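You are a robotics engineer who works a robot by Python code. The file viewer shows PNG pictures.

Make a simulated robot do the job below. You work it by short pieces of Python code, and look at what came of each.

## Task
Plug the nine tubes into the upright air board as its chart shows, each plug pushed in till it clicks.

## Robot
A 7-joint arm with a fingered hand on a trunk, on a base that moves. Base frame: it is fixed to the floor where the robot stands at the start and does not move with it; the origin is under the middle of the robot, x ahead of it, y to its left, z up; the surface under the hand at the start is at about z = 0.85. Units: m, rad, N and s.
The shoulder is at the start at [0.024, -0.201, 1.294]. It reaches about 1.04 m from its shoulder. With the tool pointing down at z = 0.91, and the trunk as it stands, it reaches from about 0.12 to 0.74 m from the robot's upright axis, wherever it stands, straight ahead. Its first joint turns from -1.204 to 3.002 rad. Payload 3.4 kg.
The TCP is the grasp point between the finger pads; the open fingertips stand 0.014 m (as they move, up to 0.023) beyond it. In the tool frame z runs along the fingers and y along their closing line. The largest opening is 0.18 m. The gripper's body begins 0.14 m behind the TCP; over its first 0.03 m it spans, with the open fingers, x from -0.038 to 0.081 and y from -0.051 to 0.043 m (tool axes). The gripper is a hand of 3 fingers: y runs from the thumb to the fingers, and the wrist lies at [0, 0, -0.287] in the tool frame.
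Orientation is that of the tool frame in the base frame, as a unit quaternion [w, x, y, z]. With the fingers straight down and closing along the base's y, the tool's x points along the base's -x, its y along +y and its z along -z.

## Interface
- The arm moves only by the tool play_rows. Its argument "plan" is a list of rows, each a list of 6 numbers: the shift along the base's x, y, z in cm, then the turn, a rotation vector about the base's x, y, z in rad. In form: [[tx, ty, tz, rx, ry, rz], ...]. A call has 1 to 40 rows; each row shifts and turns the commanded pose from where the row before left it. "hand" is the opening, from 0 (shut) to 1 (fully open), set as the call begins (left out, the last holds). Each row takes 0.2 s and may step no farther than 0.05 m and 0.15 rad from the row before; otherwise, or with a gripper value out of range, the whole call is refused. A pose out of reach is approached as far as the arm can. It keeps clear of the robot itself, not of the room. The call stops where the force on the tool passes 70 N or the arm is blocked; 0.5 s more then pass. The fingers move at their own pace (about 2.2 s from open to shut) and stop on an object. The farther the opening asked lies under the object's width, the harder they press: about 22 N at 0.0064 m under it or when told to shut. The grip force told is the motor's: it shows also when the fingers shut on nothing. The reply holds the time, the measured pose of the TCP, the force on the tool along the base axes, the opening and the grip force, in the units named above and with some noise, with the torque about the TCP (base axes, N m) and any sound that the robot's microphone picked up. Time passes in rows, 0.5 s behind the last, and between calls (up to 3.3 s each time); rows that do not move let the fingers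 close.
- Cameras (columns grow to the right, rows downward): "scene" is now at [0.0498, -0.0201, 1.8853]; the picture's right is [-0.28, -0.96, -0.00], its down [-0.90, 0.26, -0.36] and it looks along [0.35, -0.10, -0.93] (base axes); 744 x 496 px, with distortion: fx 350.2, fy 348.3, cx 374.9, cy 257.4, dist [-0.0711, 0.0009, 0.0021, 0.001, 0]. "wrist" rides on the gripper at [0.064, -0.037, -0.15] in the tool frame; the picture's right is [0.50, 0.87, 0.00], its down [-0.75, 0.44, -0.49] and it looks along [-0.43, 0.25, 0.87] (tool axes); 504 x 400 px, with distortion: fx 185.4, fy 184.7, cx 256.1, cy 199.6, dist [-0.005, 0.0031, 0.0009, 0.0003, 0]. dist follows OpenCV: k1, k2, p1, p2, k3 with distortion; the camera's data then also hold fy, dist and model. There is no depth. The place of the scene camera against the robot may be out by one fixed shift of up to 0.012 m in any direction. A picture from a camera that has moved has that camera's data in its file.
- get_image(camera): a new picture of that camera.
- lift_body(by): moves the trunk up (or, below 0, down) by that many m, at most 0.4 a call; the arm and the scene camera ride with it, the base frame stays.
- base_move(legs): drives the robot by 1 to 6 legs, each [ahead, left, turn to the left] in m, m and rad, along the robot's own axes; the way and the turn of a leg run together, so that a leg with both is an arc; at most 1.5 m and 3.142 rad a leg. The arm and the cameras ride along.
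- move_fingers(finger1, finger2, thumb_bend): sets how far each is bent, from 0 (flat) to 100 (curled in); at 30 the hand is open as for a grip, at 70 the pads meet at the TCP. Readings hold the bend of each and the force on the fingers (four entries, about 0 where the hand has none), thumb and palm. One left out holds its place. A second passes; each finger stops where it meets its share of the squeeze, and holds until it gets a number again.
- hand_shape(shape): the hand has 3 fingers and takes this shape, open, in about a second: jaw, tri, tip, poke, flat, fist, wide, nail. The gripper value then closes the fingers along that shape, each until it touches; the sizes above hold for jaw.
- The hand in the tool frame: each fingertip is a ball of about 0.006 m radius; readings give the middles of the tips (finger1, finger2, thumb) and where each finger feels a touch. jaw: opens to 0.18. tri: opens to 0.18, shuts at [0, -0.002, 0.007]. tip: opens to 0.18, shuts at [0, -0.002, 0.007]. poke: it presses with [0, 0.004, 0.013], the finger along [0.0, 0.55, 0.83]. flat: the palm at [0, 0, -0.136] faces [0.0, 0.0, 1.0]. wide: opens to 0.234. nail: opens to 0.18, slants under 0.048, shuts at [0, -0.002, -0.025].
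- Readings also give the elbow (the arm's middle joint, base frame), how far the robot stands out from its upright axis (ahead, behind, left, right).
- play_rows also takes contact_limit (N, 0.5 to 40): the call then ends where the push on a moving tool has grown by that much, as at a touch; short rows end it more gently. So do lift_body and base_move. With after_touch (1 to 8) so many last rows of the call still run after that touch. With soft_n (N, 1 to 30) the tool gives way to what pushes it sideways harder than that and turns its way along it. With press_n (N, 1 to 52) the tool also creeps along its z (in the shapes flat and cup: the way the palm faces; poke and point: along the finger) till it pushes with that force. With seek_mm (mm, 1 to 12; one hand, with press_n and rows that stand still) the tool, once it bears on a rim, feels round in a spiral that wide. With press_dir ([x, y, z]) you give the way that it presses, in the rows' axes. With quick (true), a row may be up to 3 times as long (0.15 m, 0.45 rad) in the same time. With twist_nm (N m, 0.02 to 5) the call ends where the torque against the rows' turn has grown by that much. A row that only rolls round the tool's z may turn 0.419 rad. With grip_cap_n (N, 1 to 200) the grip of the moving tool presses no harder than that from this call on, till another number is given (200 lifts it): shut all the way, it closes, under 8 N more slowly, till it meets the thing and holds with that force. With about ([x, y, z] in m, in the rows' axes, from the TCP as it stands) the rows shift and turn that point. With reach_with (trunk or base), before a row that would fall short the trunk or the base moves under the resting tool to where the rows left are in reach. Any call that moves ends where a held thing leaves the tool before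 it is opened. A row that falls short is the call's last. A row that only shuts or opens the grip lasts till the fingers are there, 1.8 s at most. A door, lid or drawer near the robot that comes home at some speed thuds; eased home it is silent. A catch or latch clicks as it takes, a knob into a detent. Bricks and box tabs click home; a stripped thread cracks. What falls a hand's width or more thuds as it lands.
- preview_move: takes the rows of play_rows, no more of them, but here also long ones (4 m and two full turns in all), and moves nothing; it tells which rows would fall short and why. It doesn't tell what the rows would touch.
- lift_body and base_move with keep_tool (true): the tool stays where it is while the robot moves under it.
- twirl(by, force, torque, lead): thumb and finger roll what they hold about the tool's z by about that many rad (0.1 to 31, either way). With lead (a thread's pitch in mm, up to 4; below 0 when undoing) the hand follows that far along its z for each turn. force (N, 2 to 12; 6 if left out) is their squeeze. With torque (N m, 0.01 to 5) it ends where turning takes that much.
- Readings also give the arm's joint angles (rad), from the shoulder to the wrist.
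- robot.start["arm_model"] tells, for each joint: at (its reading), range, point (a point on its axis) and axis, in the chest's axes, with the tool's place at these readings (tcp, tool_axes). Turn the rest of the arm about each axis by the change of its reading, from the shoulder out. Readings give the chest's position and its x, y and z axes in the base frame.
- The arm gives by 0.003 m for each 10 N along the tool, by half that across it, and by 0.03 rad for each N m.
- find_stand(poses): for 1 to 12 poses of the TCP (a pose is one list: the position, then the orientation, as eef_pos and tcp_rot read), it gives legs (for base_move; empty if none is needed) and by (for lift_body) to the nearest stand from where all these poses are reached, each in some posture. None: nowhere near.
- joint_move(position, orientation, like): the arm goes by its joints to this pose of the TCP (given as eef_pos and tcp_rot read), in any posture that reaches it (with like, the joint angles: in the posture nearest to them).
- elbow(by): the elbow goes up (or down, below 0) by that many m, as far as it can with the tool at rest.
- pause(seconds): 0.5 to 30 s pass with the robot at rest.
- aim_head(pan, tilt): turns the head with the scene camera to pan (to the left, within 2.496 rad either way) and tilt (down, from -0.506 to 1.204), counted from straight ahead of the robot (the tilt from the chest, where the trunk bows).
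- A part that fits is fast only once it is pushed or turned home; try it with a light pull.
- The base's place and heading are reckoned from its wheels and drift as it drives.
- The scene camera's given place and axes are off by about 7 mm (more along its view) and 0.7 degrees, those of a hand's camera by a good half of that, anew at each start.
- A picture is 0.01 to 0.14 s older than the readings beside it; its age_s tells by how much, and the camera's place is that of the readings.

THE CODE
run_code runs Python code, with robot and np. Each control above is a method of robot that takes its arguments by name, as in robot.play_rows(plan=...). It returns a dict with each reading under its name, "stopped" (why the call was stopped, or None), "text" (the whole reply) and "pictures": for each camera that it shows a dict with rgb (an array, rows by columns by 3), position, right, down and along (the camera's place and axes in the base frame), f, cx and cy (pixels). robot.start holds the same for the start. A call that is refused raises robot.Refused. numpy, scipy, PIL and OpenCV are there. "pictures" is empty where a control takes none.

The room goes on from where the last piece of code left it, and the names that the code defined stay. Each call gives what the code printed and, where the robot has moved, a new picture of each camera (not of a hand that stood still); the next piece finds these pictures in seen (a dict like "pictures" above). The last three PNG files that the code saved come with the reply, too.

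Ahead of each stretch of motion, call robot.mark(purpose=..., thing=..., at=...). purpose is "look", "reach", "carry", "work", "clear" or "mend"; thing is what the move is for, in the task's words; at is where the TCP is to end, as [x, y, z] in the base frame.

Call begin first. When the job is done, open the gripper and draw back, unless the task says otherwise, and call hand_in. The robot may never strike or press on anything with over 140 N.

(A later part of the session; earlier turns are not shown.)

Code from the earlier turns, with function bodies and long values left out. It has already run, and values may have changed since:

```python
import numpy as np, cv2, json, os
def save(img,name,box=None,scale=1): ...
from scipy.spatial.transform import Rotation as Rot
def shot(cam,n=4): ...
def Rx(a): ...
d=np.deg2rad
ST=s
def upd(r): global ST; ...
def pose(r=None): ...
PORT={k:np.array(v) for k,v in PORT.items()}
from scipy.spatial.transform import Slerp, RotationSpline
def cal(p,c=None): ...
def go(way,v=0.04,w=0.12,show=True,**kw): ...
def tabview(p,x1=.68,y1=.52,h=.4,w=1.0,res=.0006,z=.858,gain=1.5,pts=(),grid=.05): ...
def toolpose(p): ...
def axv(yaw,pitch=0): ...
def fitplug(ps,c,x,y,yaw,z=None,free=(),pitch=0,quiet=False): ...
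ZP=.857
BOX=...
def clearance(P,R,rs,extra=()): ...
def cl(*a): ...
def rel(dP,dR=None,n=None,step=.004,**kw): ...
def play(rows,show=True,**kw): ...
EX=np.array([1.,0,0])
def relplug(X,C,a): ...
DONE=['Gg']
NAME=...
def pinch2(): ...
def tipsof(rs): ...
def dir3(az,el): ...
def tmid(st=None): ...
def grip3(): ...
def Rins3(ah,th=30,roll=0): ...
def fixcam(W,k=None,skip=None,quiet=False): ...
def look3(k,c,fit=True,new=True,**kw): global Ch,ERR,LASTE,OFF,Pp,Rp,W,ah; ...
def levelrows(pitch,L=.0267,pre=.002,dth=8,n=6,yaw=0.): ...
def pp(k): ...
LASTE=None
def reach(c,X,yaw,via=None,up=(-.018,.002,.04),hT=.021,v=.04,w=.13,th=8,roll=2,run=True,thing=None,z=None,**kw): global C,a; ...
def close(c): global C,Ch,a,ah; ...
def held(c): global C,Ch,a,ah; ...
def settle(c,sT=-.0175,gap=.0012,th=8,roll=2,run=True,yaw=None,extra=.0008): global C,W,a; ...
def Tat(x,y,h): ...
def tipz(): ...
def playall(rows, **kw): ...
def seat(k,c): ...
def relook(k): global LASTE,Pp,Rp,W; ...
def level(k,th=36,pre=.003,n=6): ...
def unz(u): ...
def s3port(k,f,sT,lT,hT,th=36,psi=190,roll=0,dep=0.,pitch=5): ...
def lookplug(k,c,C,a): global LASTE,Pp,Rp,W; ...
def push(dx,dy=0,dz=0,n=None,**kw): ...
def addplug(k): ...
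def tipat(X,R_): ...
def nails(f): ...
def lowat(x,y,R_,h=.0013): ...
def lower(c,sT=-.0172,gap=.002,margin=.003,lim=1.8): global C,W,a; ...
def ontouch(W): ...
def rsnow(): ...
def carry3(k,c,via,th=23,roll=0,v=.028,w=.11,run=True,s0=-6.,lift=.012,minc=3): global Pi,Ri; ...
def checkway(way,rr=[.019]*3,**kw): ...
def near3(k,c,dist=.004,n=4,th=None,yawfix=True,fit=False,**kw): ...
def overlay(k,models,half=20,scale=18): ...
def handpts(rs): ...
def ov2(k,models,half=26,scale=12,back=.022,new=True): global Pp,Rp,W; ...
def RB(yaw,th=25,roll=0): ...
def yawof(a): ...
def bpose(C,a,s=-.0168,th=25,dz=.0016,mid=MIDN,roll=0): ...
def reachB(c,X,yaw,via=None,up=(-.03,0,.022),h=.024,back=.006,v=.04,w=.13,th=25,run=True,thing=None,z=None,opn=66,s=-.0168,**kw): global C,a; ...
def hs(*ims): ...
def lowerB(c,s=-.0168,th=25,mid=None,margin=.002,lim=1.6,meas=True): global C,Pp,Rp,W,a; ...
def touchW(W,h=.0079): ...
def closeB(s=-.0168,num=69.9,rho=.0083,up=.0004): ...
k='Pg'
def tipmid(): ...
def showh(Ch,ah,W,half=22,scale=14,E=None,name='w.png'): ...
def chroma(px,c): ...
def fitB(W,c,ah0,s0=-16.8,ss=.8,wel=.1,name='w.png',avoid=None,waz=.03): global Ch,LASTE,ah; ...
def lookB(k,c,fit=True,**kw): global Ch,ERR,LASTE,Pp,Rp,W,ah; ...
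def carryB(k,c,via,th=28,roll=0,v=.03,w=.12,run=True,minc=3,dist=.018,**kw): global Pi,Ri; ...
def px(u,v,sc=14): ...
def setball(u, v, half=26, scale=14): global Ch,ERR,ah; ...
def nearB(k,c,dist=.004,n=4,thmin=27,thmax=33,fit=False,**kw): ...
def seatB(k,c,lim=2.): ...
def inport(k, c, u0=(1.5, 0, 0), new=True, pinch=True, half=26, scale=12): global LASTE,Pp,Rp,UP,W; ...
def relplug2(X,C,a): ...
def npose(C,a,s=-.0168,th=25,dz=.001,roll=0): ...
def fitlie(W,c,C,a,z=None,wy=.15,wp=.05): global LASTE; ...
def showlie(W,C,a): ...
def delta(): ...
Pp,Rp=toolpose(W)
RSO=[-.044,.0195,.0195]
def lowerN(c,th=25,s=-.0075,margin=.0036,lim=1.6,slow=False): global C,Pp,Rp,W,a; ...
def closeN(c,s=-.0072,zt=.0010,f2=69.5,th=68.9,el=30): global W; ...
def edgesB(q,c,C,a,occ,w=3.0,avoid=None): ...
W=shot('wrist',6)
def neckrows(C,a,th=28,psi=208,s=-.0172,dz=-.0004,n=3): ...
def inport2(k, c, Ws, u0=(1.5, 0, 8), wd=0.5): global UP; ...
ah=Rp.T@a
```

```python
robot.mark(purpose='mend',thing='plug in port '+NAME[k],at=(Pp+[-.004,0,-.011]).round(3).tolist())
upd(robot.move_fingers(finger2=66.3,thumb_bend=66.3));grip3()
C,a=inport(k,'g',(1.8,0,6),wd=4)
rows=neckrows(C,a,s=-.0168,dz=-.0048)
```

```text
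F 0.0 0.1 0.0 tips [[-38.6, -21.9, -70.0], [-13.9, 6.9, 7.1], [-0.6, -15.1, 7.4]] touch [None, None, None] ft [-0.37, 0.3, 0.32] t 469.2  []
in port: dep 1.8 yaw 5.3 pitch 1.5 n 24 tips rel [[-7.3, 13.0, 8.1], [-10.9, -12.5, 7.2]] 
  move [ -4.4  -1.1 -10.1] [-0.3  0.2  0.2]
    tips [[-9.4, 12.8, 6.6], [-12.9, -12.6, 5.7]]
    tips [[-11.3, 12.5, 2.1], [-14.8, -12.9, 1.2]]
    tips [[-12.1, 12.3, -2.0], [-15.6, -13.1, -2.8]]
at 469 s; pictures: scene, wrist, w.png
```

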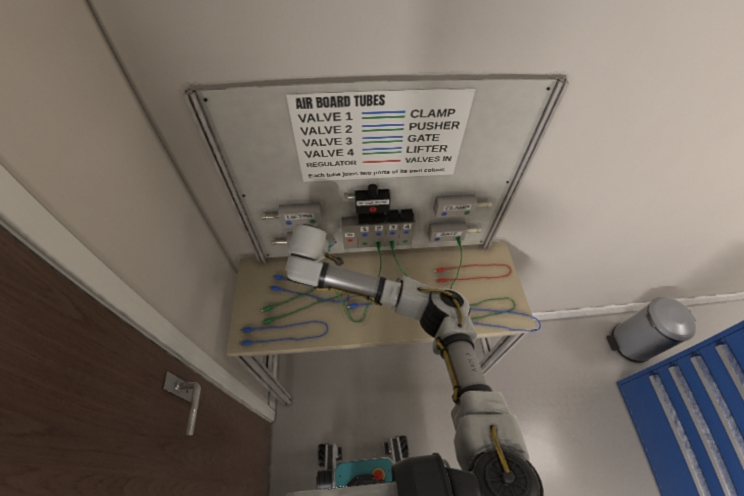

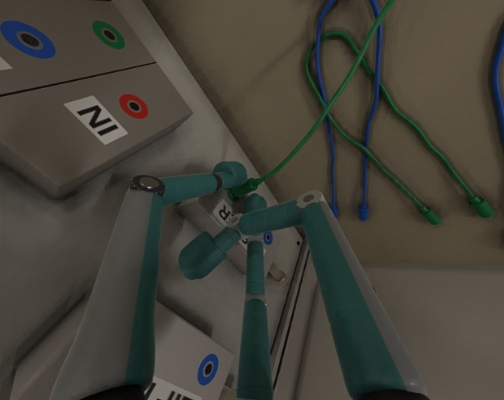

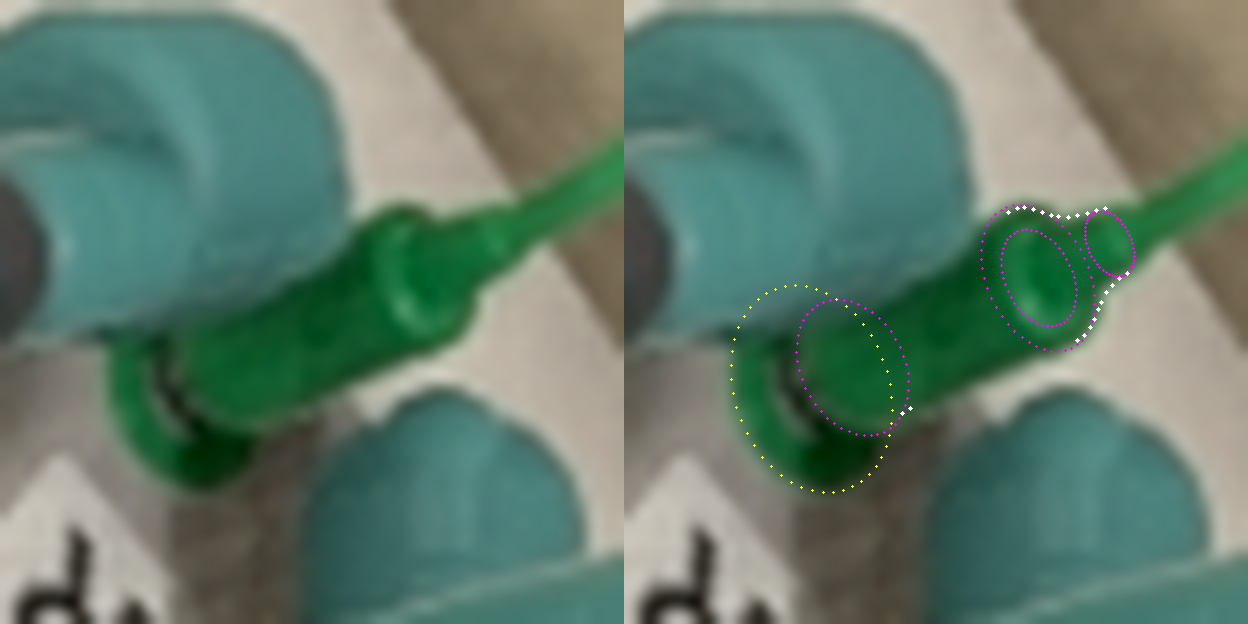

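```python
C,a=PORT[k]+[.0018,0,0]-.0195*axv(4,1.5),axv(4,1.5)
rows=neckrows(C,a,s=-.0176,dz=-.005)
play(rows,show=False);grip3()
C,a=inport(k,'g',UP,wd=4);print('closed mid',relplug(Pp+Rp@np.array([-.0039,-.0022,.008]),C,a),((Pp-PORT[k])*1e3).round(1))
```

```text
move [ -5.2  -0.3 -10.3] [-0.3  0.2  0.2]
    tips [[-10.0, 12.4, 6.6], [-13.0, -13.1, 5.6]]
    tips [[-12.3, 12.5, 2.0], [-15.2, -13.1, 1.1]]
    tips [[-13.2, 12.4, -2.2], [-16.1, -13.1, -3.0]]
  F 0.0 0.1 0.0 tips [[-38.6, -21.9, -70.0], [-13.9, 6.9, 7.1], [-0.6, -15.1, 7.4]] touch [None, None, None] ft [0.3, -0.1, -0.5] t 470.2  []
in port: dep 1.8 yaw 5.6 pitch 4.4 n 21 tips rel [[-13.3, 13.8, 0.3], [-16.9, -11.7, -0.4]] 
closed mid [-18.3   1.4  -2.3] [-43.3  -2.1  -0.2]
at 470 s; pictures: scene, wrist, w.png
```

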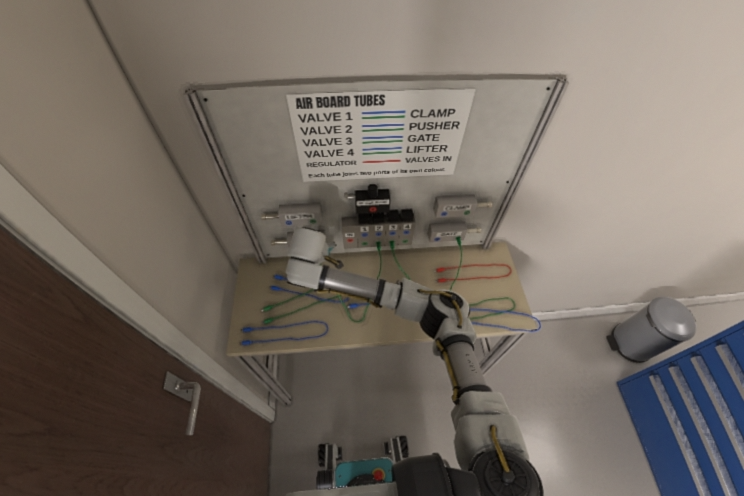

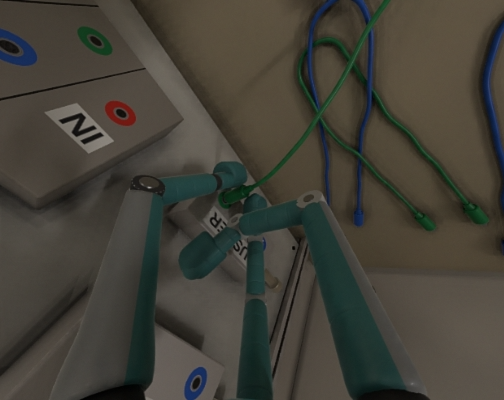

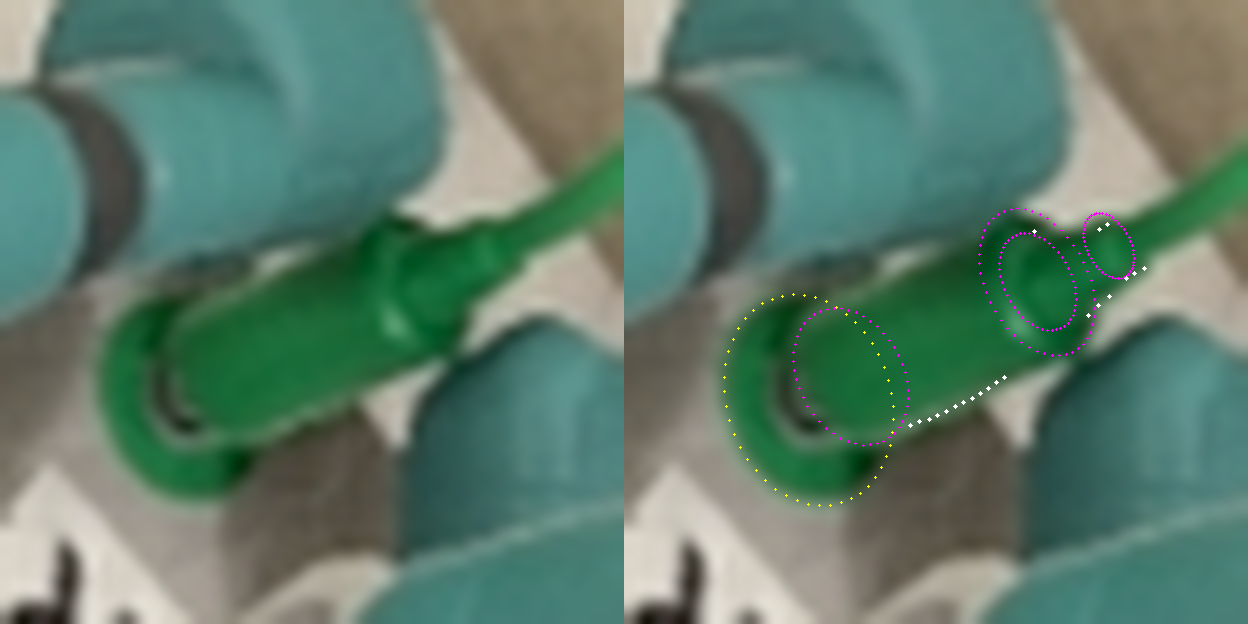

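```python
robot.mark(purpose='work',thing='plug into port '+NAME[k],at=(Pp+[.011,0.001,.005]).round(3).tolist())
play(rel([.0012,0,0],n=1),show=False)
upd(robot.move_fingers(finger2=70.1,thumb_bend=70.1));grip3();v=relook(k);print(((Pp-PORT[k])*1e3).round(1))
```

```text
F 0.1 7.2 6.3 tips [[-38.6, -21.9, -70.0], [-7.3, 4.9, 9.1], [-0.3, -6.8, 8.1]] touch [None, [-6.4, 0.9, 8.4], [-1.6, -3.2, 8.1]] ft [0.41, 0.33, 0.41] t 472.0  []
  port - pinch [34.4  1.2  5.7] tilt 27.6
[-41.8  -2.1  -0.2]
at 472 s; pictures: scene, wrist, w.png
```

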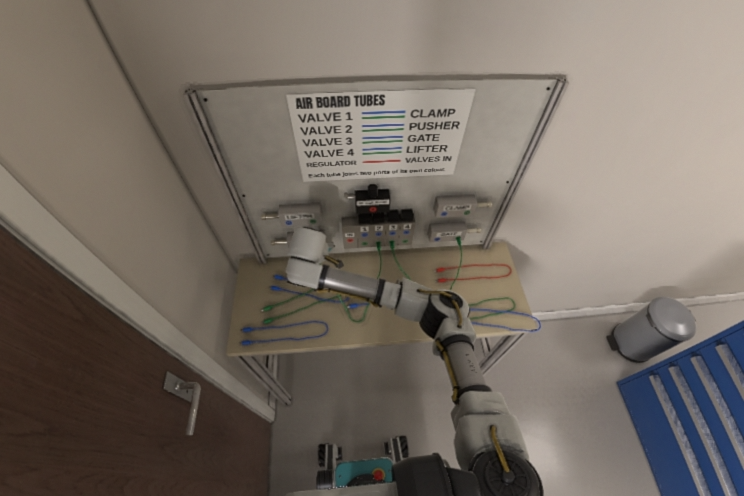

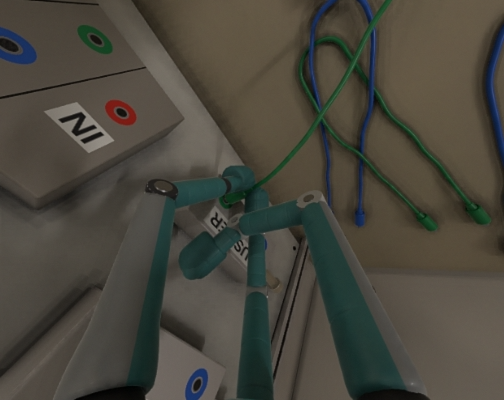

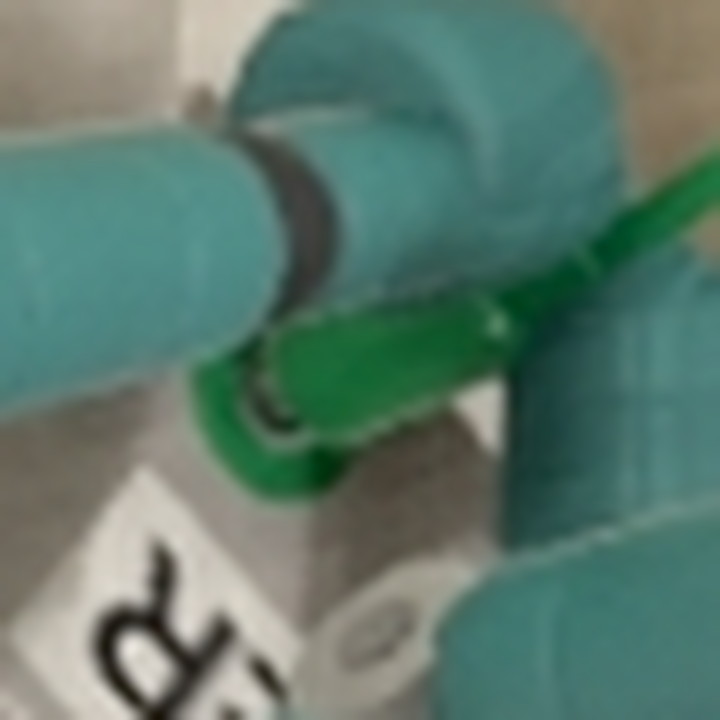

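```python
h=push(.002,.0012,.006,n=4);print(ST['ft_force']);v=relook(k);print(((Pp-PORT[k])*1e3).round(1))
```

```text
F 0.0 7.7 7.7 tips [[-38.6, -21.9, -70.0], [-6.1, 5.5, 8.9], [-0.2, -6.6, 7.2]] touch [None, [-5.2, 2.2, 8.2], [-1.6, -3.2, 7.4]] ft [-2.82, -0.9, -0.71] t 473.3  []
[-3.1, 0.0, 0.1]
  port - pinch [34.7 -0.2  0.8] tilt 27.6
[-41.2  -1.    4.7]
at 473 s; pictures: scene, wrist, w.png
```

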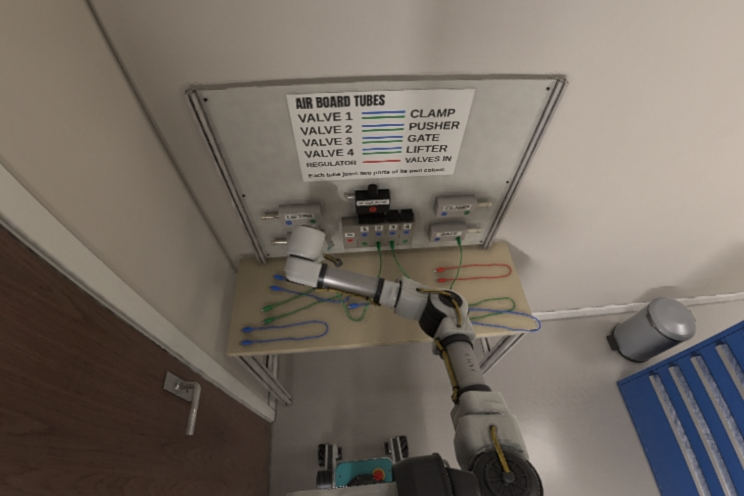

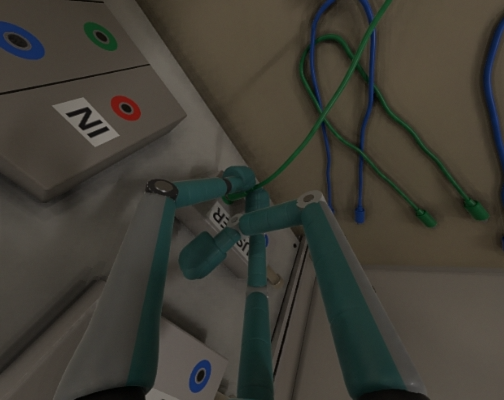

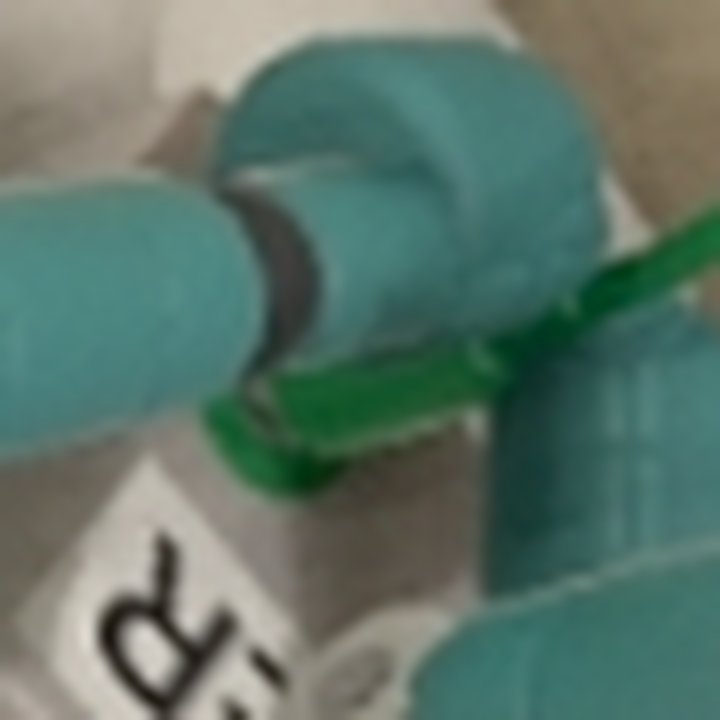

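```python
h=push(.0065,-.0004,.0005,n=4);print(ST['ft_force']);v=relook(k);print(((Pp-PORT[k])*1e3).round(1))
```

```text
F 0.1 7.7 8.9 tips [[-38.6, -21.9, -70.0], [-5.1, 2.9, 6.2], [-0.1, -9.4, 9.2]] touch [None, [-7.0, 0.3, 9.9], [-2.4, -6.8, 8.6]] ft [-8.59, -0.55, 0.07] t 474.7  []
[-10.2, -0.3, 0.9]
  port - pinch [29.   1.6  0.3] tilt 27.7
[-38.3  -1.    5.2]
at 475 s; pictures: scene, wrist, w.png
```

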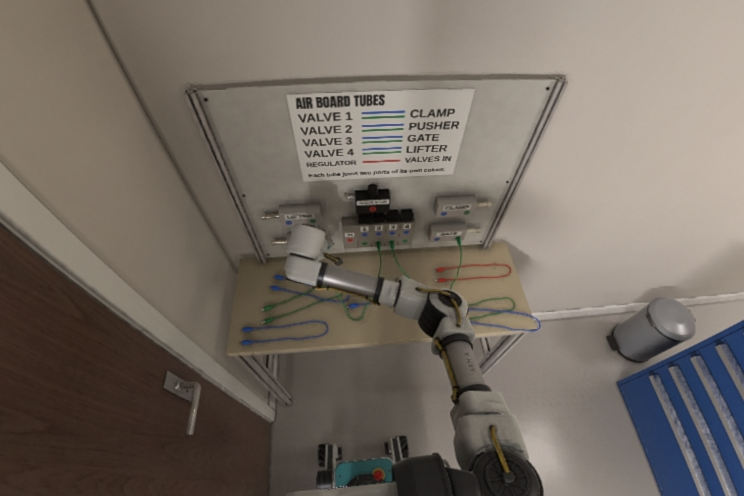

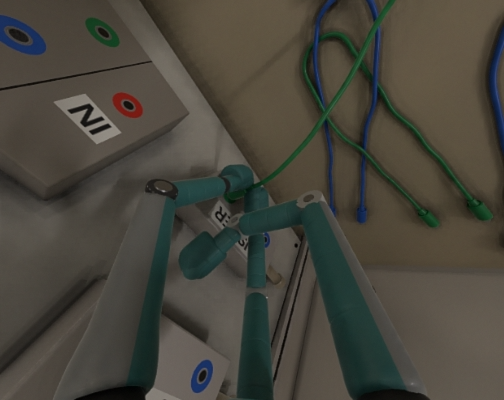

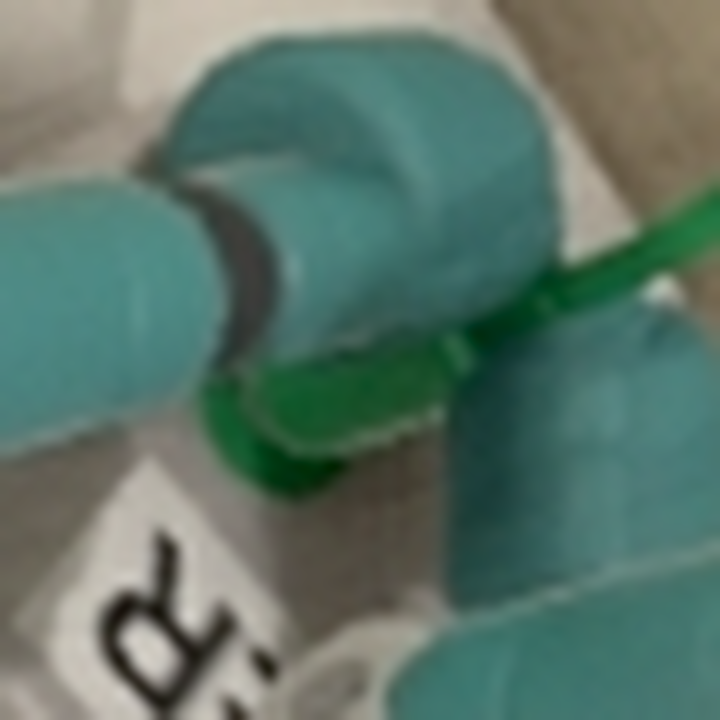

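```python
h=push(.0045,.0004,0,n=3);print(ST['ft_force']);v=relook(k);print(((Pp-PORT[k])*1e3).round(1))
```

```text
['heard: snap']
  F 0.0 7.7 5.0 tips [[-38.6, -21.9, -70.0], [-4.5, 6.1, 8.5], [0.1, -5.8, 7.1]] touch [None, [-7.3, 4.2, 9.4], [-2.6, -4.0, 8.7]] ft [-8.12, -0.19, -0.67] t 476.2  ['heard: snap']
[-8.7, -0.1, -0.8]
  port - pinch [25.5 -1.2  1.1] tilt 27.7
[-33.5  -1.3   4.9]
at 476 s; pictures: scene, wrist, w.png
```

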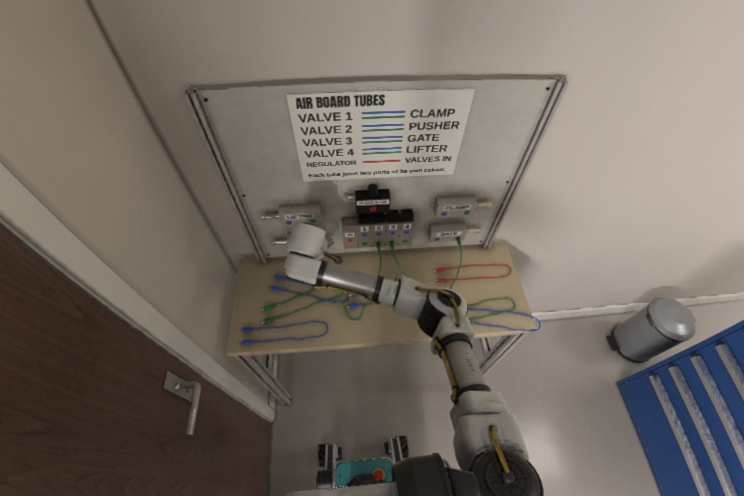

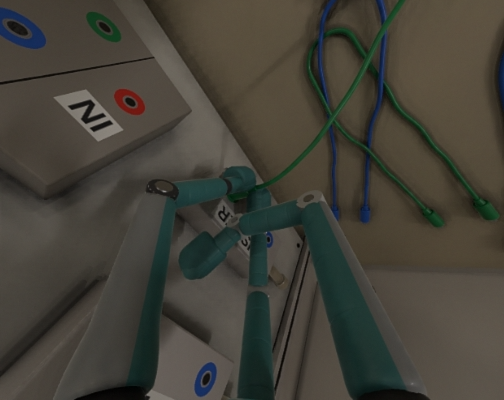

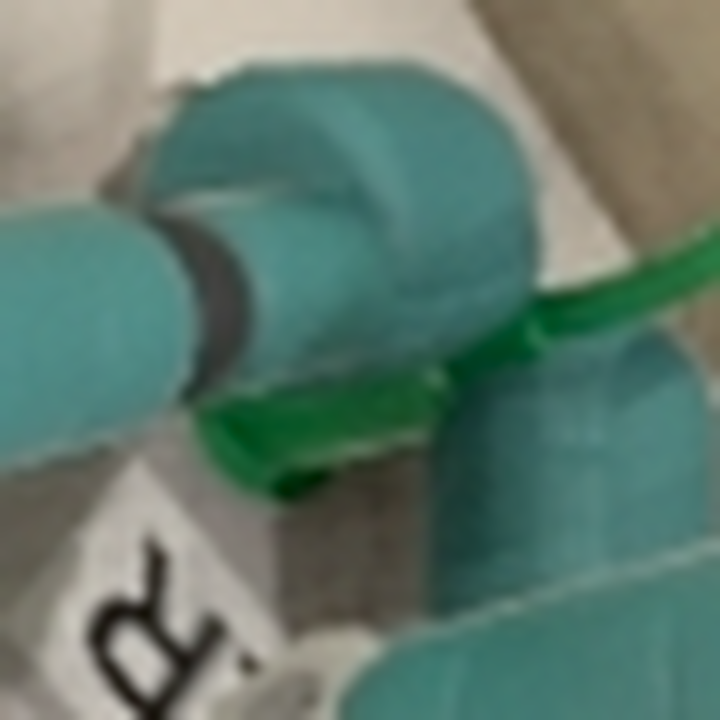

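```python
def pull(k,dx=-.0085):
    robot.mark(purpose='work',thing='light pull on the plug in '+NAME[k],at=(pose()[0]+[-.004,0,0]).round(3).tolist())
    push(dx,0,0,n=3);print(ST['ft_force']);relook(k);print(((Pp-PORT[k])*1e3).round(1))
pull(k)
S=shot('scene',6);save(tabview(cal(S),gain=1.6),'s.png')
```

```text
F 0.1 2.1 1.8 tips [[-38.6, -21.9, -70.0], [-7.1, 4.4, 6.7], [0.8, -7.2, 7.2]] touch [None, [-6.5, 1.2, 7.0], [-3.2, -2.8, 6.6]] ft [1.08, 0.47, -1.02] t 477.6  []
[2.1, 1.1, -1.3]
  port - pinch [29.5  0.4 -0.5] tilt 28.1
[-36.8  -2.    4.3]
at 478 s; pictures: scene, wrist, w.png, s.png
```

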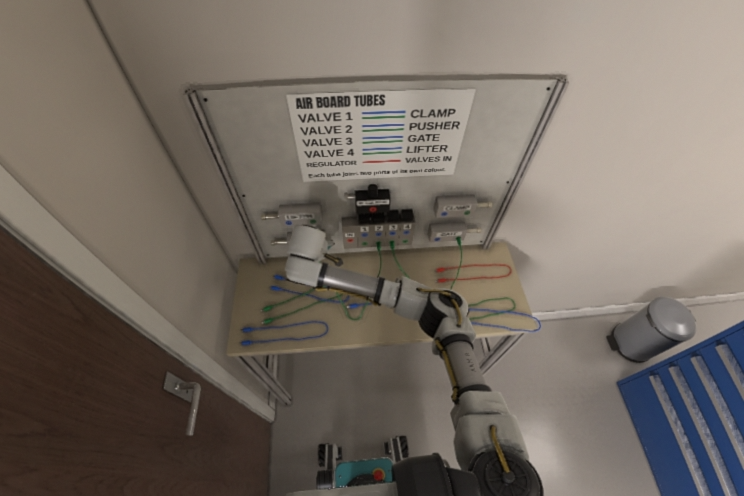

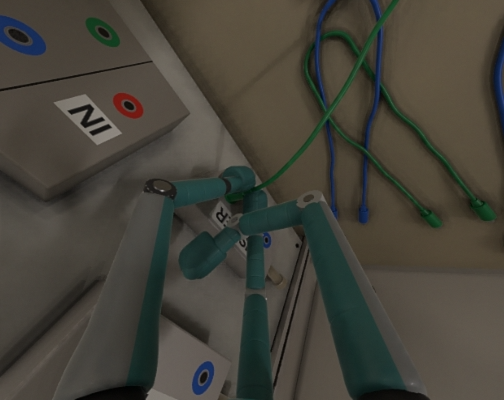

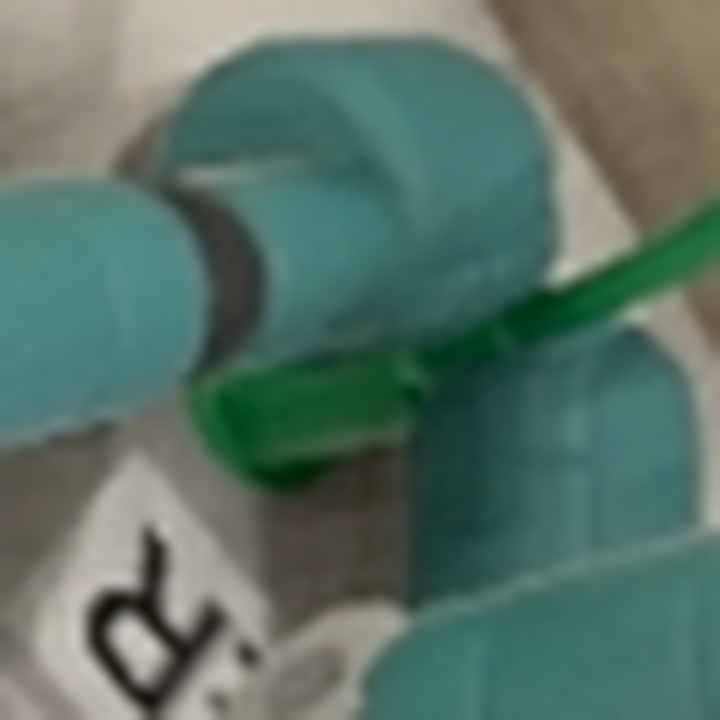

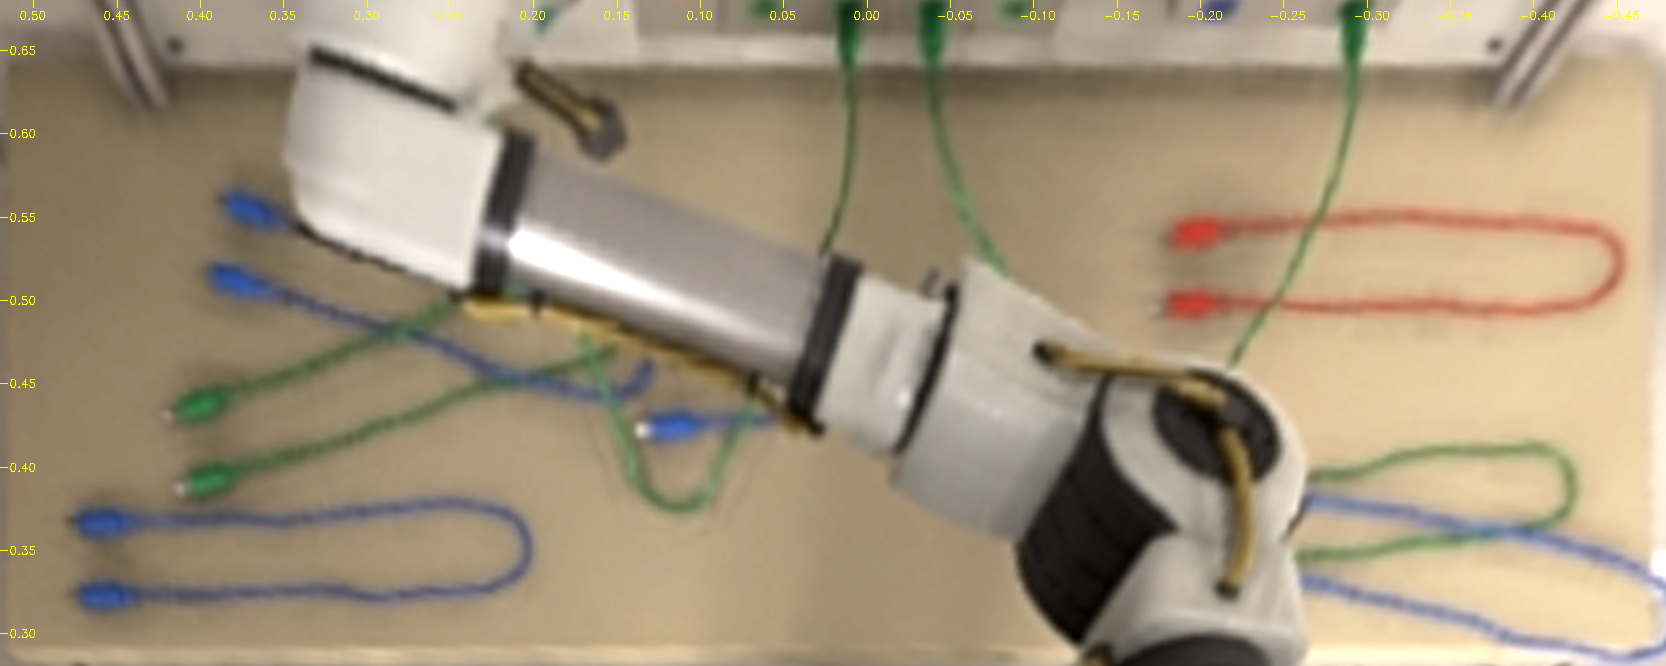

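```python
DONE.append('Pg');addplug('Pg')
BOX['postL']=([.60,.40,.85],[.66,.44,1.5]);BOX['postR']=([.60,-.40,.85],[.66,-.36,1.5])
PL=dict(B2b=(.466,.107,90),B2f=(.425,.119,90),Rb=(.541,-.195,91),Rf=(.496,-.195,91),LBb=(.555,.372,75),LBf=(.513,.380,75),LGb=(.436,.40,105),LGf=(.39,.395,105),FBb=(.367,.46,90),FBf=(.323,.458,90),RGb=(.391,-.162,90),RGf=(.349,-.17,90),RBb=(.381,-.247,88),RBf=(.336,-.24,80))
def reachable(Pt,Rt):
    P,R=pose();dR=Rot.from_matrix(Rt@R.T).as_rotvec();t=robot.preview_move(plan=[np.r_[(Pt-P)*100,dR].round(4).tolist()])['text'];return t.split('\nfingertips')[0][:150]
for n_,(x,y,yw) in PL.items():
    Pt,Rt=npose(np.array([x,y,ZP]),axv(yw),s=-.007,th=27)
    print(n_,[(c_[0],float(c_[1][0]),c_[1][1]) for c_ in clearance(Pt,Rt,RSO)],'|',reachable(Pt,Rt))
for kk in PORT:
    if kk in DONE: continue
    Pt,Rt=npose(PORT[kk]-[.017,0,0],EX,s=-.005,th=28,dz=0);print(kk,cl(Pt,Rt,[-.044,.016,.016]),'|',reachable(Pt,Rt))
```

```text
B2b [('t3g', -11.8, 72), ('p3g', 7.8, 72)] | every row is in reach
B2f [('t3g', 14.7, 72), ('t2g', 18.8, 72)] | every row is in reach
Rb [('C', -22.2, 75), ('G', -20.0, 72)] | would fall short: row 1 (row 1: joint 7 at its end (1 is at the shoulder); short by 0.074 m and 0.262 rad; another posture of the arm reaches the last
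Rf [('tGg', -13.3, 60), ('pGg', 3.0, 59)] | would fall short: row 1 (row 1: joint 7 at its end (1 is at the shoulder); short by 0.062 m and 0.227 rad; another posture of the arm reaches the last
LBb [('P', -14.2, 72), ('pPg', -10.5, 72)] | every row is in reach
LBf [('tPg', -3.1, 72), ('pPg', 3.2, 72)] | every row is in reach
LGb [('P', 39.8, 72), ('L', 46.1, 75)] | every row is in reach
LGf [('tPg', 53.4, 72), ('pPg', 77.7, 72)] | every row is in reach
FBb [('wall', 111.8, 21), ('tPg', 120.7, 72)] | every row is in reach
FBf [('wall', 113.8, 21), ('tPg', 151.3, 72)] | every row is in reach
RGb [('tGg', 53.0, 72), ('pGg', 86.8, 72)] | would fall short: row 1 (row 1: joint 7 at its end (1 is at the shoulder); short by 0.025 m and 0.087 rad; another posture of the arm reaches the last
RGf [('tGg', 94.8, 72), ('pGg', 129.3, 72)] | would fall short: row 1 (row 1: joint 7 at its end (1 is at the shoulder); short by 0.02 m and 0.07 rad; another posture of the arm reaches the last p
RBb [('tGg', 76.7, 55), ('pGg', 113.3, 55)] | would fall short: row 1 (row 1: joint 7 at its end (1 is at the shoulder); short by 0.056 m and 0.175 rad; another posture of the arm reaches the last
RBf [('tGg', 124.2, 55), ('pGg', 160.9, 55)] | would fall short: row 1 (row 1: joint 7 at its end (1 is at the shoulder); short by 0.021 m and 0.052 rad; another posture of the arm reaches the last
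Lb L 11.4 #21 | every row is in reach
Lg L 11.6 #21 | every row is in reach
Pb P 11.4 #21 | every row is in reach
Cb C 12.7 #21 | every row is in reach
Cg C 12.9 #21 | every row is in reach
Gb G 12.7 #21 | every row is in reach
Rr reg 12.1 #21 | every row is in reach
Ir valves 11.9 #21 | every row is in reach
1b valves 12.1 #21 | every row is in reach
1g valves 12.1 #21 | every row is in reach
2b valves 12.2 #21 | every row is in reach
3b valves 12.3 #21 | every row is in reach
4b valves 12.4 #21 | every row is in reach
4g p3g 12.3 #24 | every row is in reach
at 478 s; pictures: scene, wrist
```

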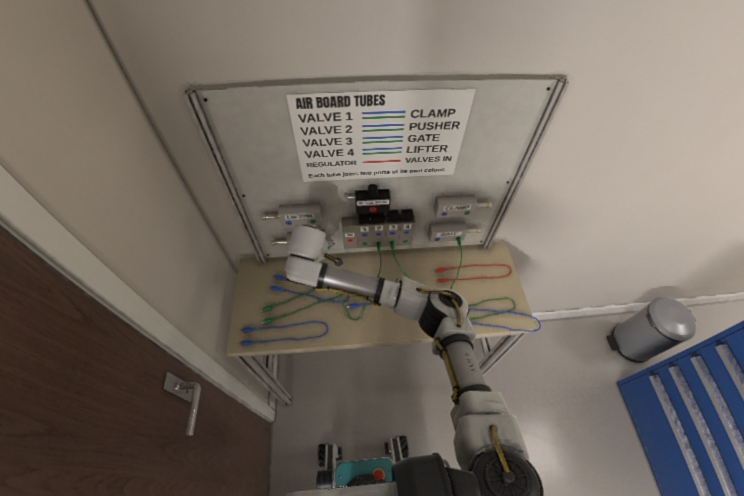

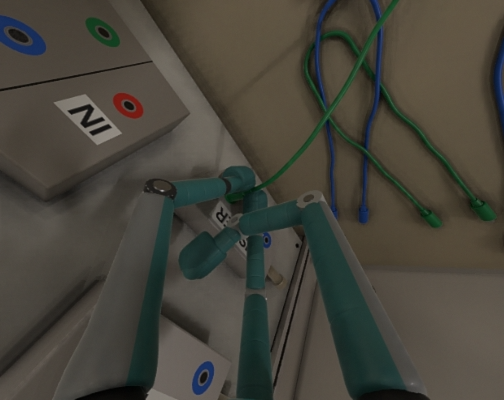

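```python
B0=dict(BOX)
def trial(kk,others,rolls=(0,10,15,20,-10,-15,-20)):
    global BOX
    for o in others: addplug(o)
    out=[]
    for ro in rolls:
        m=[]
        for dep,s_,rs,dz in ((.017,-.004,[-.044,.016,.016],0),(.018,-.017,[-.044,.016,.016],-.005),(.012,-.015,[-.044,.008,.008],0)):
            Pt,Rt=npose(PORT[kk]-[dep,0,0],EX,s=s_,th=28,dz=dz,roll=ro)
            H=handpts(rs);X=Pt+H[:,:3]@Rt.T
            m.append(min((np.linalg.norm(np.maximum(np.maximum(np.array(BOX[b][0])-X,X-np.array(BOX[b][1])),0),axis=1)-H[:,3]).min()*1e3 for b in BOX if b[0] in 'pt' and b[1:] in list(others)+DONE))
        out.append((ro,round(min(m),1)))
    BOX.clear();BOX.update(B0);print(kk,others,out)
trial('4g',['3b']);trial('1g',['2b']);trial('1g',['Ir']);trial('Ir',['1b']);trial('Pb',['Lg']);trial('Gb',['Cg']);trial('2b',['1b','3b']);trial('1b',['Ir','2b']);trial('2b',['Rr']);trial('1b',['Rr'])
for n_ in ('B2b','LBf','Rf'):
    x,y,yw=PL[n_]
    for th in (15,20,27,34,40):
        Pt,Rt=npose(np.array([x,y,ZP]),axv(yw),s=-.007,th=th);print(n_,th,[(c_[0],float(c_[1][0]),c_[1][1]) for c_ in clearance(Pt,Rt,RSO)])
```

```text
4g ['3b'] [(0, np.float64(-9.3)), (10, np.float64(-0.6)), (15, np.float64(4.2)), (20, np.float64(9.3)), (-10, np.float64(-10.0)), (-15, np.float64(-10.0)), (-20, np.float64(-10.0))]
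1g ['2b'] [(0, np.float64(-10.0)), (10, np.float64(-10.0)), (15, np.float64(-10.0)), (20, np.float64(-10.0)), (-10, np.float64(-1.9)), (-15, np.float64(3.7)), (-20, np.float64(8.5))]
1g ['Ir'] [(0, np.float64(1.3)), (10, np.float64(5.4)), (15, np.float64(2.6)), (20, np.float64(0.0)), (-10, np.float64(-6.8)), (-15, np.float64(-8.7)), (-20, np.float64(-8.7))]
Ir ['1b'] [(0, np.float64(-0.1)), (10, np.float64(-8.5)), (15, np.float64(-8.7)), (20, np.float64(-9.3)), (-10, np.float64(7.5)), (-15, np.float64(11.0)), (-20, np.float64(14.6))]
Pb ['Lg'] [(0, np.float64(9.4)), (10, np.float64(-6.5)), (15, np.float64(-9.4)), (20, np.float64(-5.8)), (-10, np.float64(23.7)), (-15, np.float64(29.5)), (-20, np.float64(34.9))]
Gb ['Cg'] [(0, np.float64(9.3)), (10, np.float64(-6.7)), (15, np.float64(-9.2)), (20, np.float64(-5.8)), (-10, np.float64(23.7)), (-15, np.float64(29.6)), (-20, np.float64(34.9))]
2b ['1b', '3b'] [(0, np.float64(10.0)), (10, np.float64(5.1)), (15, np.float64(2.3)), (20, np.float64(-0.3)), (-10, np.float64(4.7)), (-15, np.float64(1.8)), (-20, np.float64(-1.2))]
1b ['Ir', '2b'] [(0, np.float64(10.1)), (10, np.float64(5.1)), (15, np.float64(2.3)), (20, np.float64(-0.3)), (-10, np.float64(14.4)), (-15, np.float64(16.1)), (-20, np.float64(17.6))]
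2b ['Rr'] [(0, np.float64(-3.6)), (10, np.float64(-13.0)), (15, np.float64(-13.0)), (20, np.float64(-9.8)), (-10, np.float64(7.4)), (-15, np.float64(3.0)), (-20, np.float64(-5.0))]
1b ['Rr'] [(0, np.float64(-8.0)), (10, np.float64(4.3)), (15, np.float64(4.7)), (20, np.float64(-1.3)), (-10, np.float64(-13.3)), (-15, np.float64(-12.7)), (-20, np.float64(-6.5))]
B2b 15 [('t2g', 9.9, 72), ('p2g', 18.3, 72)]
B2b 20 [('t3g', 5.7, 72), ('t2g', 6.2, 72)]
B2b 27 [('t3g', -11.8, 72), ('p3g', 7.8, 72)]
B2b 34 [('t3g', -18.5, 72), ('t2g', 5.0, 61)]
B2b 40 [('t3g', -6.6, 72), ('t2g', 1.0, 60)]
LBf 15 [('P', 19.2, 57), ('L', 30.0, 75)]
LBf 20 [('tPg', 17.6, 72), ('pPg', 18.8, 72)]
LBf 27 [('tPg', -3.1, 72), ('pPg', 3.2, 72)]
LBf 34 [('tPg', -19.3, 72), ('pPg', -0.2, 72)]
LBf 40 [('tPg', -15.0, 72), ('pPg', 5.7, 72)]
Rf 15 [('G', 8.5, 72), ('tGg', 9.3, 60)]
Rf 20 [('tGg', -1.6, 60), ('G', 8.3, 72)]
Rf 27 [('tGg', -13.3, 60), ('pGg', 3.0, 59)]
Rf 34 [('tGg', -13.0, 59), ('pGg', 3.4, 59)]
Rf 40 [('tGg', -6.6, 59), ('pGg', 7.1, 59)]
at 478 s; pictures: none, as the robot has not moved
```

```python
PSI=207;MIDC=np.array([-.0049,-.0036,.008]);OPN=dict(finger2=65.4,thumb_bend=64.8);RSO=[-.044,.018,.019]
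def reachN(c,X,yaw,via,th=27,up=(-.026,0,.022),h=.034,ahead=.008,v=.04,w=.13,run=True,opn=True,z=None,minc=2,purpose='reach'):
    global C,a,W,Pp,Rp,TH_
    C=np.array([X[0],X[1],ZP]);a=axv(yaw);TH_=th
    Pt,Rt=npose(C,a,s=ahead,th=th,dz=h);P,R=pose();sl=Slerp([0,1],Rot.from_matrix([R,Rt]))
    way=([(P+up,sl(.02).as_matrix())] if up is not None else [])+[(np.array(p_),sl(t_).as_matrix()) for p_,t_ in via]+[(Pt+[0,0,.03],sl(.99).as_matrix()),(Pt,Rt)]
    B0=dict(BOX)
    if up is not None:
        for b in ('t','p'): BOX.pop(b+DONE[-1],None)
    ok=checkway(way,RSO,v=v,w=w);BOX.update(B0)
    print('  at hover',cl(Pt,Rt,RSO),'at pick',cl(*npose(C,a,s=-.007,th=th),RSO))
    if not run or ok<minc: print('NOT RUN');return
    if opn:
        robot.mark(purpose='clear',thing='plug in port '+NAME[DONE[-1]],at=(P+(up if up is not None else 0)).round(3).tolist())
        upd(robot.move_fingers(**OPN));grip3()
    robot.mark(purpose=purpose,thing={'g':'green','b':'blue','r':'red'}[c]+' tube plug',at=npose(C,a,s=-.007,th=th)[0].round(3).tolist())
    go(way,v=v,w=w,show=False);grip3();print(ST['joint angles'])
    W=shot('wrist',6);Pp,Rp=toolpose(W)
    C,a=fitplug([W],c,C[0],C[1],yaw,z=z,quiet=True);C,a=fitlie(W,c,C,a,z=z,wy=.03);showlie(W,C,a)
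k='3b';c='b'
reachN(c,(.466,.107),90,[((.49,.16,1.0),.5),((.466,.118,.975),.9)],th=18)
```

```text
way: 16 rows, least clearance P 28.6 #21 at row 0 | every row is in reach
  at hover t2g 37.9 #72 at pick t2g 6.9 #72
  F 0.0 0.0 0.1 tips [[-38.6, -21.9, -70.0], [-15.7, 9.5, 6.1], [-0.5, -20.1, 7.3]] touch [None, None, None] ft [0.49, 0.32, -0.43] t 478.4  []
  F 0.1 0.0 0.0 tips [[-38.6, -21.9, -70.0], [-15.7, 9.5, 6.1], [-0.5, -20.1, 7.3]] touch [None, None, None] ft [0.1, 0.2, 0.3] t 482.4  []
[1.161, 0.487, -1.269, 1.592, 1.36, -1.396, -2.588]
lying [468.2 105.4  92.9] n 89 rms 0.20
at 482 s; pictures: scene, wrist, w.png
```

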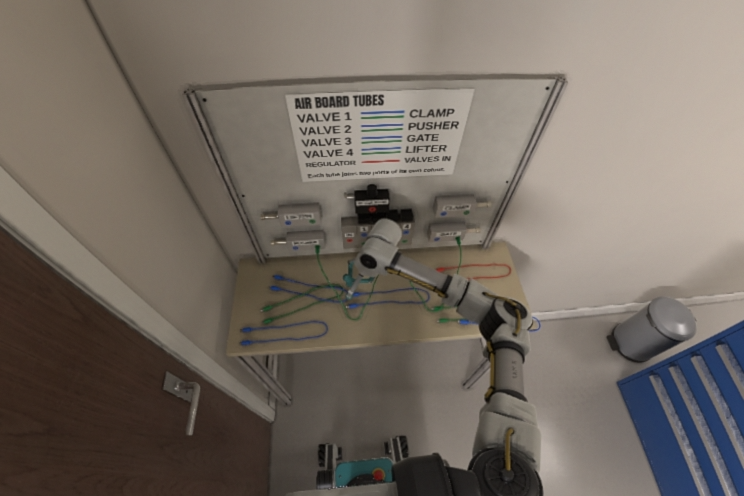

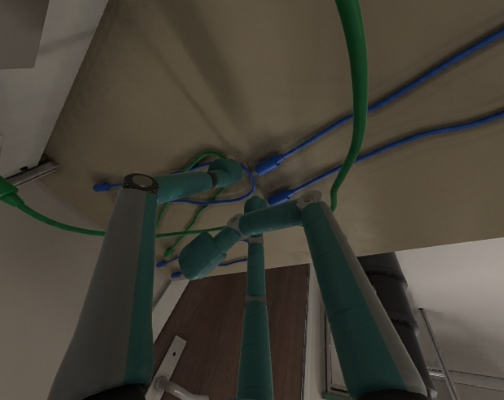

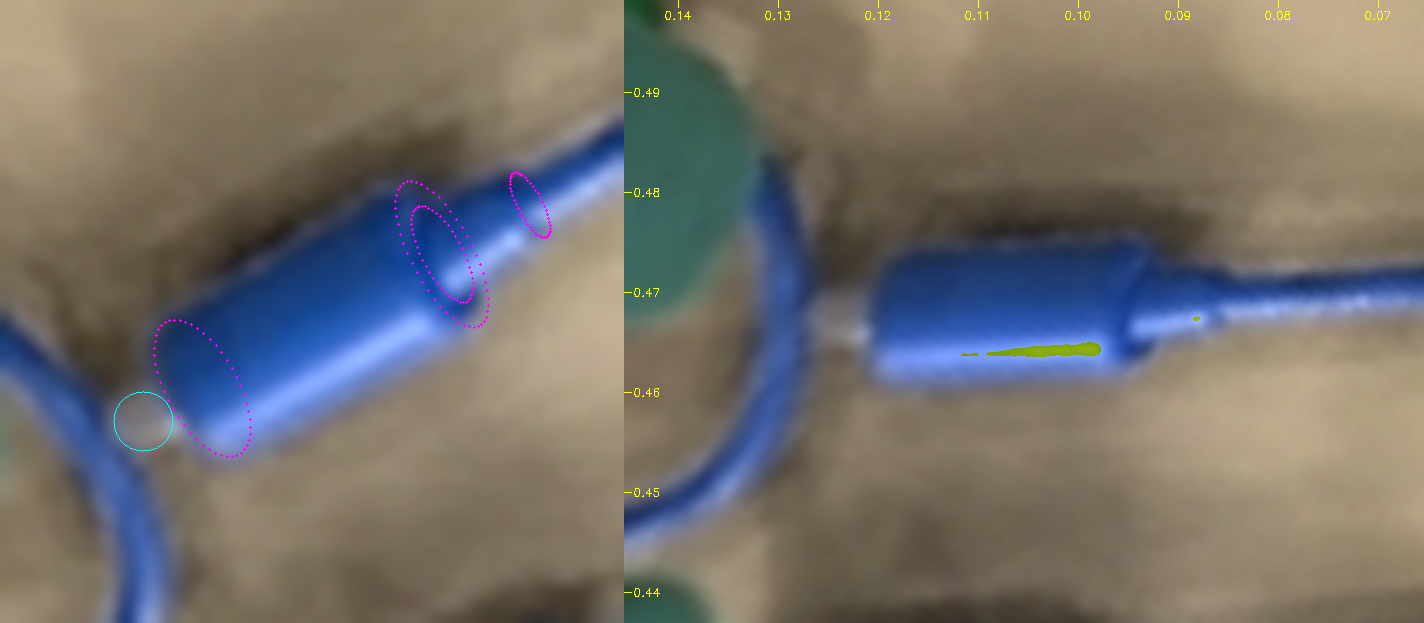

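```python
def pickN(c,k,lift=(0,0,.018),s=-.0078,**kw):
    global W
    lowerN(c,th=TH_,s=s,margin=.0012+.004*np.sin(d(TH_)))
    f=np.array(ST['fingertips']);e=relplug(Pp+f[1:]@Rp.T,C,a);z=((pose()[0]+f@pose()[1].T)[1:,2].min()-.8503)*1e3
    if not(z<9.6 and e[0,1]>9.5 and e[1,1]<-9.5 and len(LASTE)>15): print('CHECK before closing');return
    closeN(c,s=s,el=TH_,**kw);F=ST['finger forces']
    if min(F[1],F[4])<3.5: print('WEAK pinch');return
    robot.mark(purpose='carry',thing='plug to port '+NAME[k],at=(PORT[k]-[.04,0,0]).round(3).tolist())
    lift=np.array(lift);playall(rel(lift*[.1,.1,.25],n=1)+rel(lift*[.9,.9,.75],n=2));grip3()
    if tmid() is not None: W=shot('wrist',6);fitB(W,c,ah,s0=-7,ss=.35,wel=.08);delta()
pickN(c,k,lift=(-.004,.003,.018))
```

```text
move [  1.1 -19.9 -30.7] [-0.1 -0.1  3. ] t2g 8.0 #72
  F 0.0 0.8 0.0 tips [[-38.6, -21.9, -70.0], [-13.7, 9.6, 6.3], [-0.5, -20.1, 7.3]] touch [None, [-11.5, 11.5, 14.3], None] ft [0.6, 1.0, 0.5] t 485.9 stopped in row 9: the force on the tool changed by as much as was asked; the commanded pose now lies on the row's line, as far along as the tool got []
  tip heights (eef) [91.5  7.7  7.3]
  touch z corr 0.5
lying [468.2 105.7  92.5] n 52 rms 0.40
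  tips rel plug [[-9.4, 15.0, 1.3], [-7.0, -17.5, 0.9]] closed mid [-10.4, -0.8, -0.9]
  shift [-0.9  2.6  2. ]
  F 0.0 8.4 8.3 tips [[-38.6, -21.9, -70.0], [-8.5, 7.3, 7.4], [-0.3, -10.9, 7.7]] touch [None, [-7.0, 2.8, 8.6], [-0.7, -7.4, 7.9]] ft [-0.05, 0.34, 1.02] t 487.9  []
  tip heights (eef) [94.2  8.2  8.3]
[100.0, 68.0, 68.0]
inhand az 202.5 el 19.0 pinch at [-6.2  0.6  0.2] ball [-25.2 -11.7  16.5] n 37 rms 0.18
  contact offset: forward -0.1 down 0.8 | tips apart 20.0 touches apart 12.0
  F 0.0 8.4 8.4 tips [[-38.6, -21.9, -70.0], [-8.5, 7.3, 7.4], [-0.3, -12.7, 8.2]] touch [None, [-6.3, 3.0, 8.3], [-0.8, -8.3, 8.1]] ft [1.3, -0.3, -0.5] t 489.0  []
inhand az 202.6 el 18.7 pinch at [-6.1  0.5  0.2] ball [-24.8 -12.   16.3] n 43 rms 0.20
  contact offset: forward -0.6 down 0.6 | tips apart 21.6 touches apart 12.6
at 489 s; pictures: scene, wrist, w.png
```

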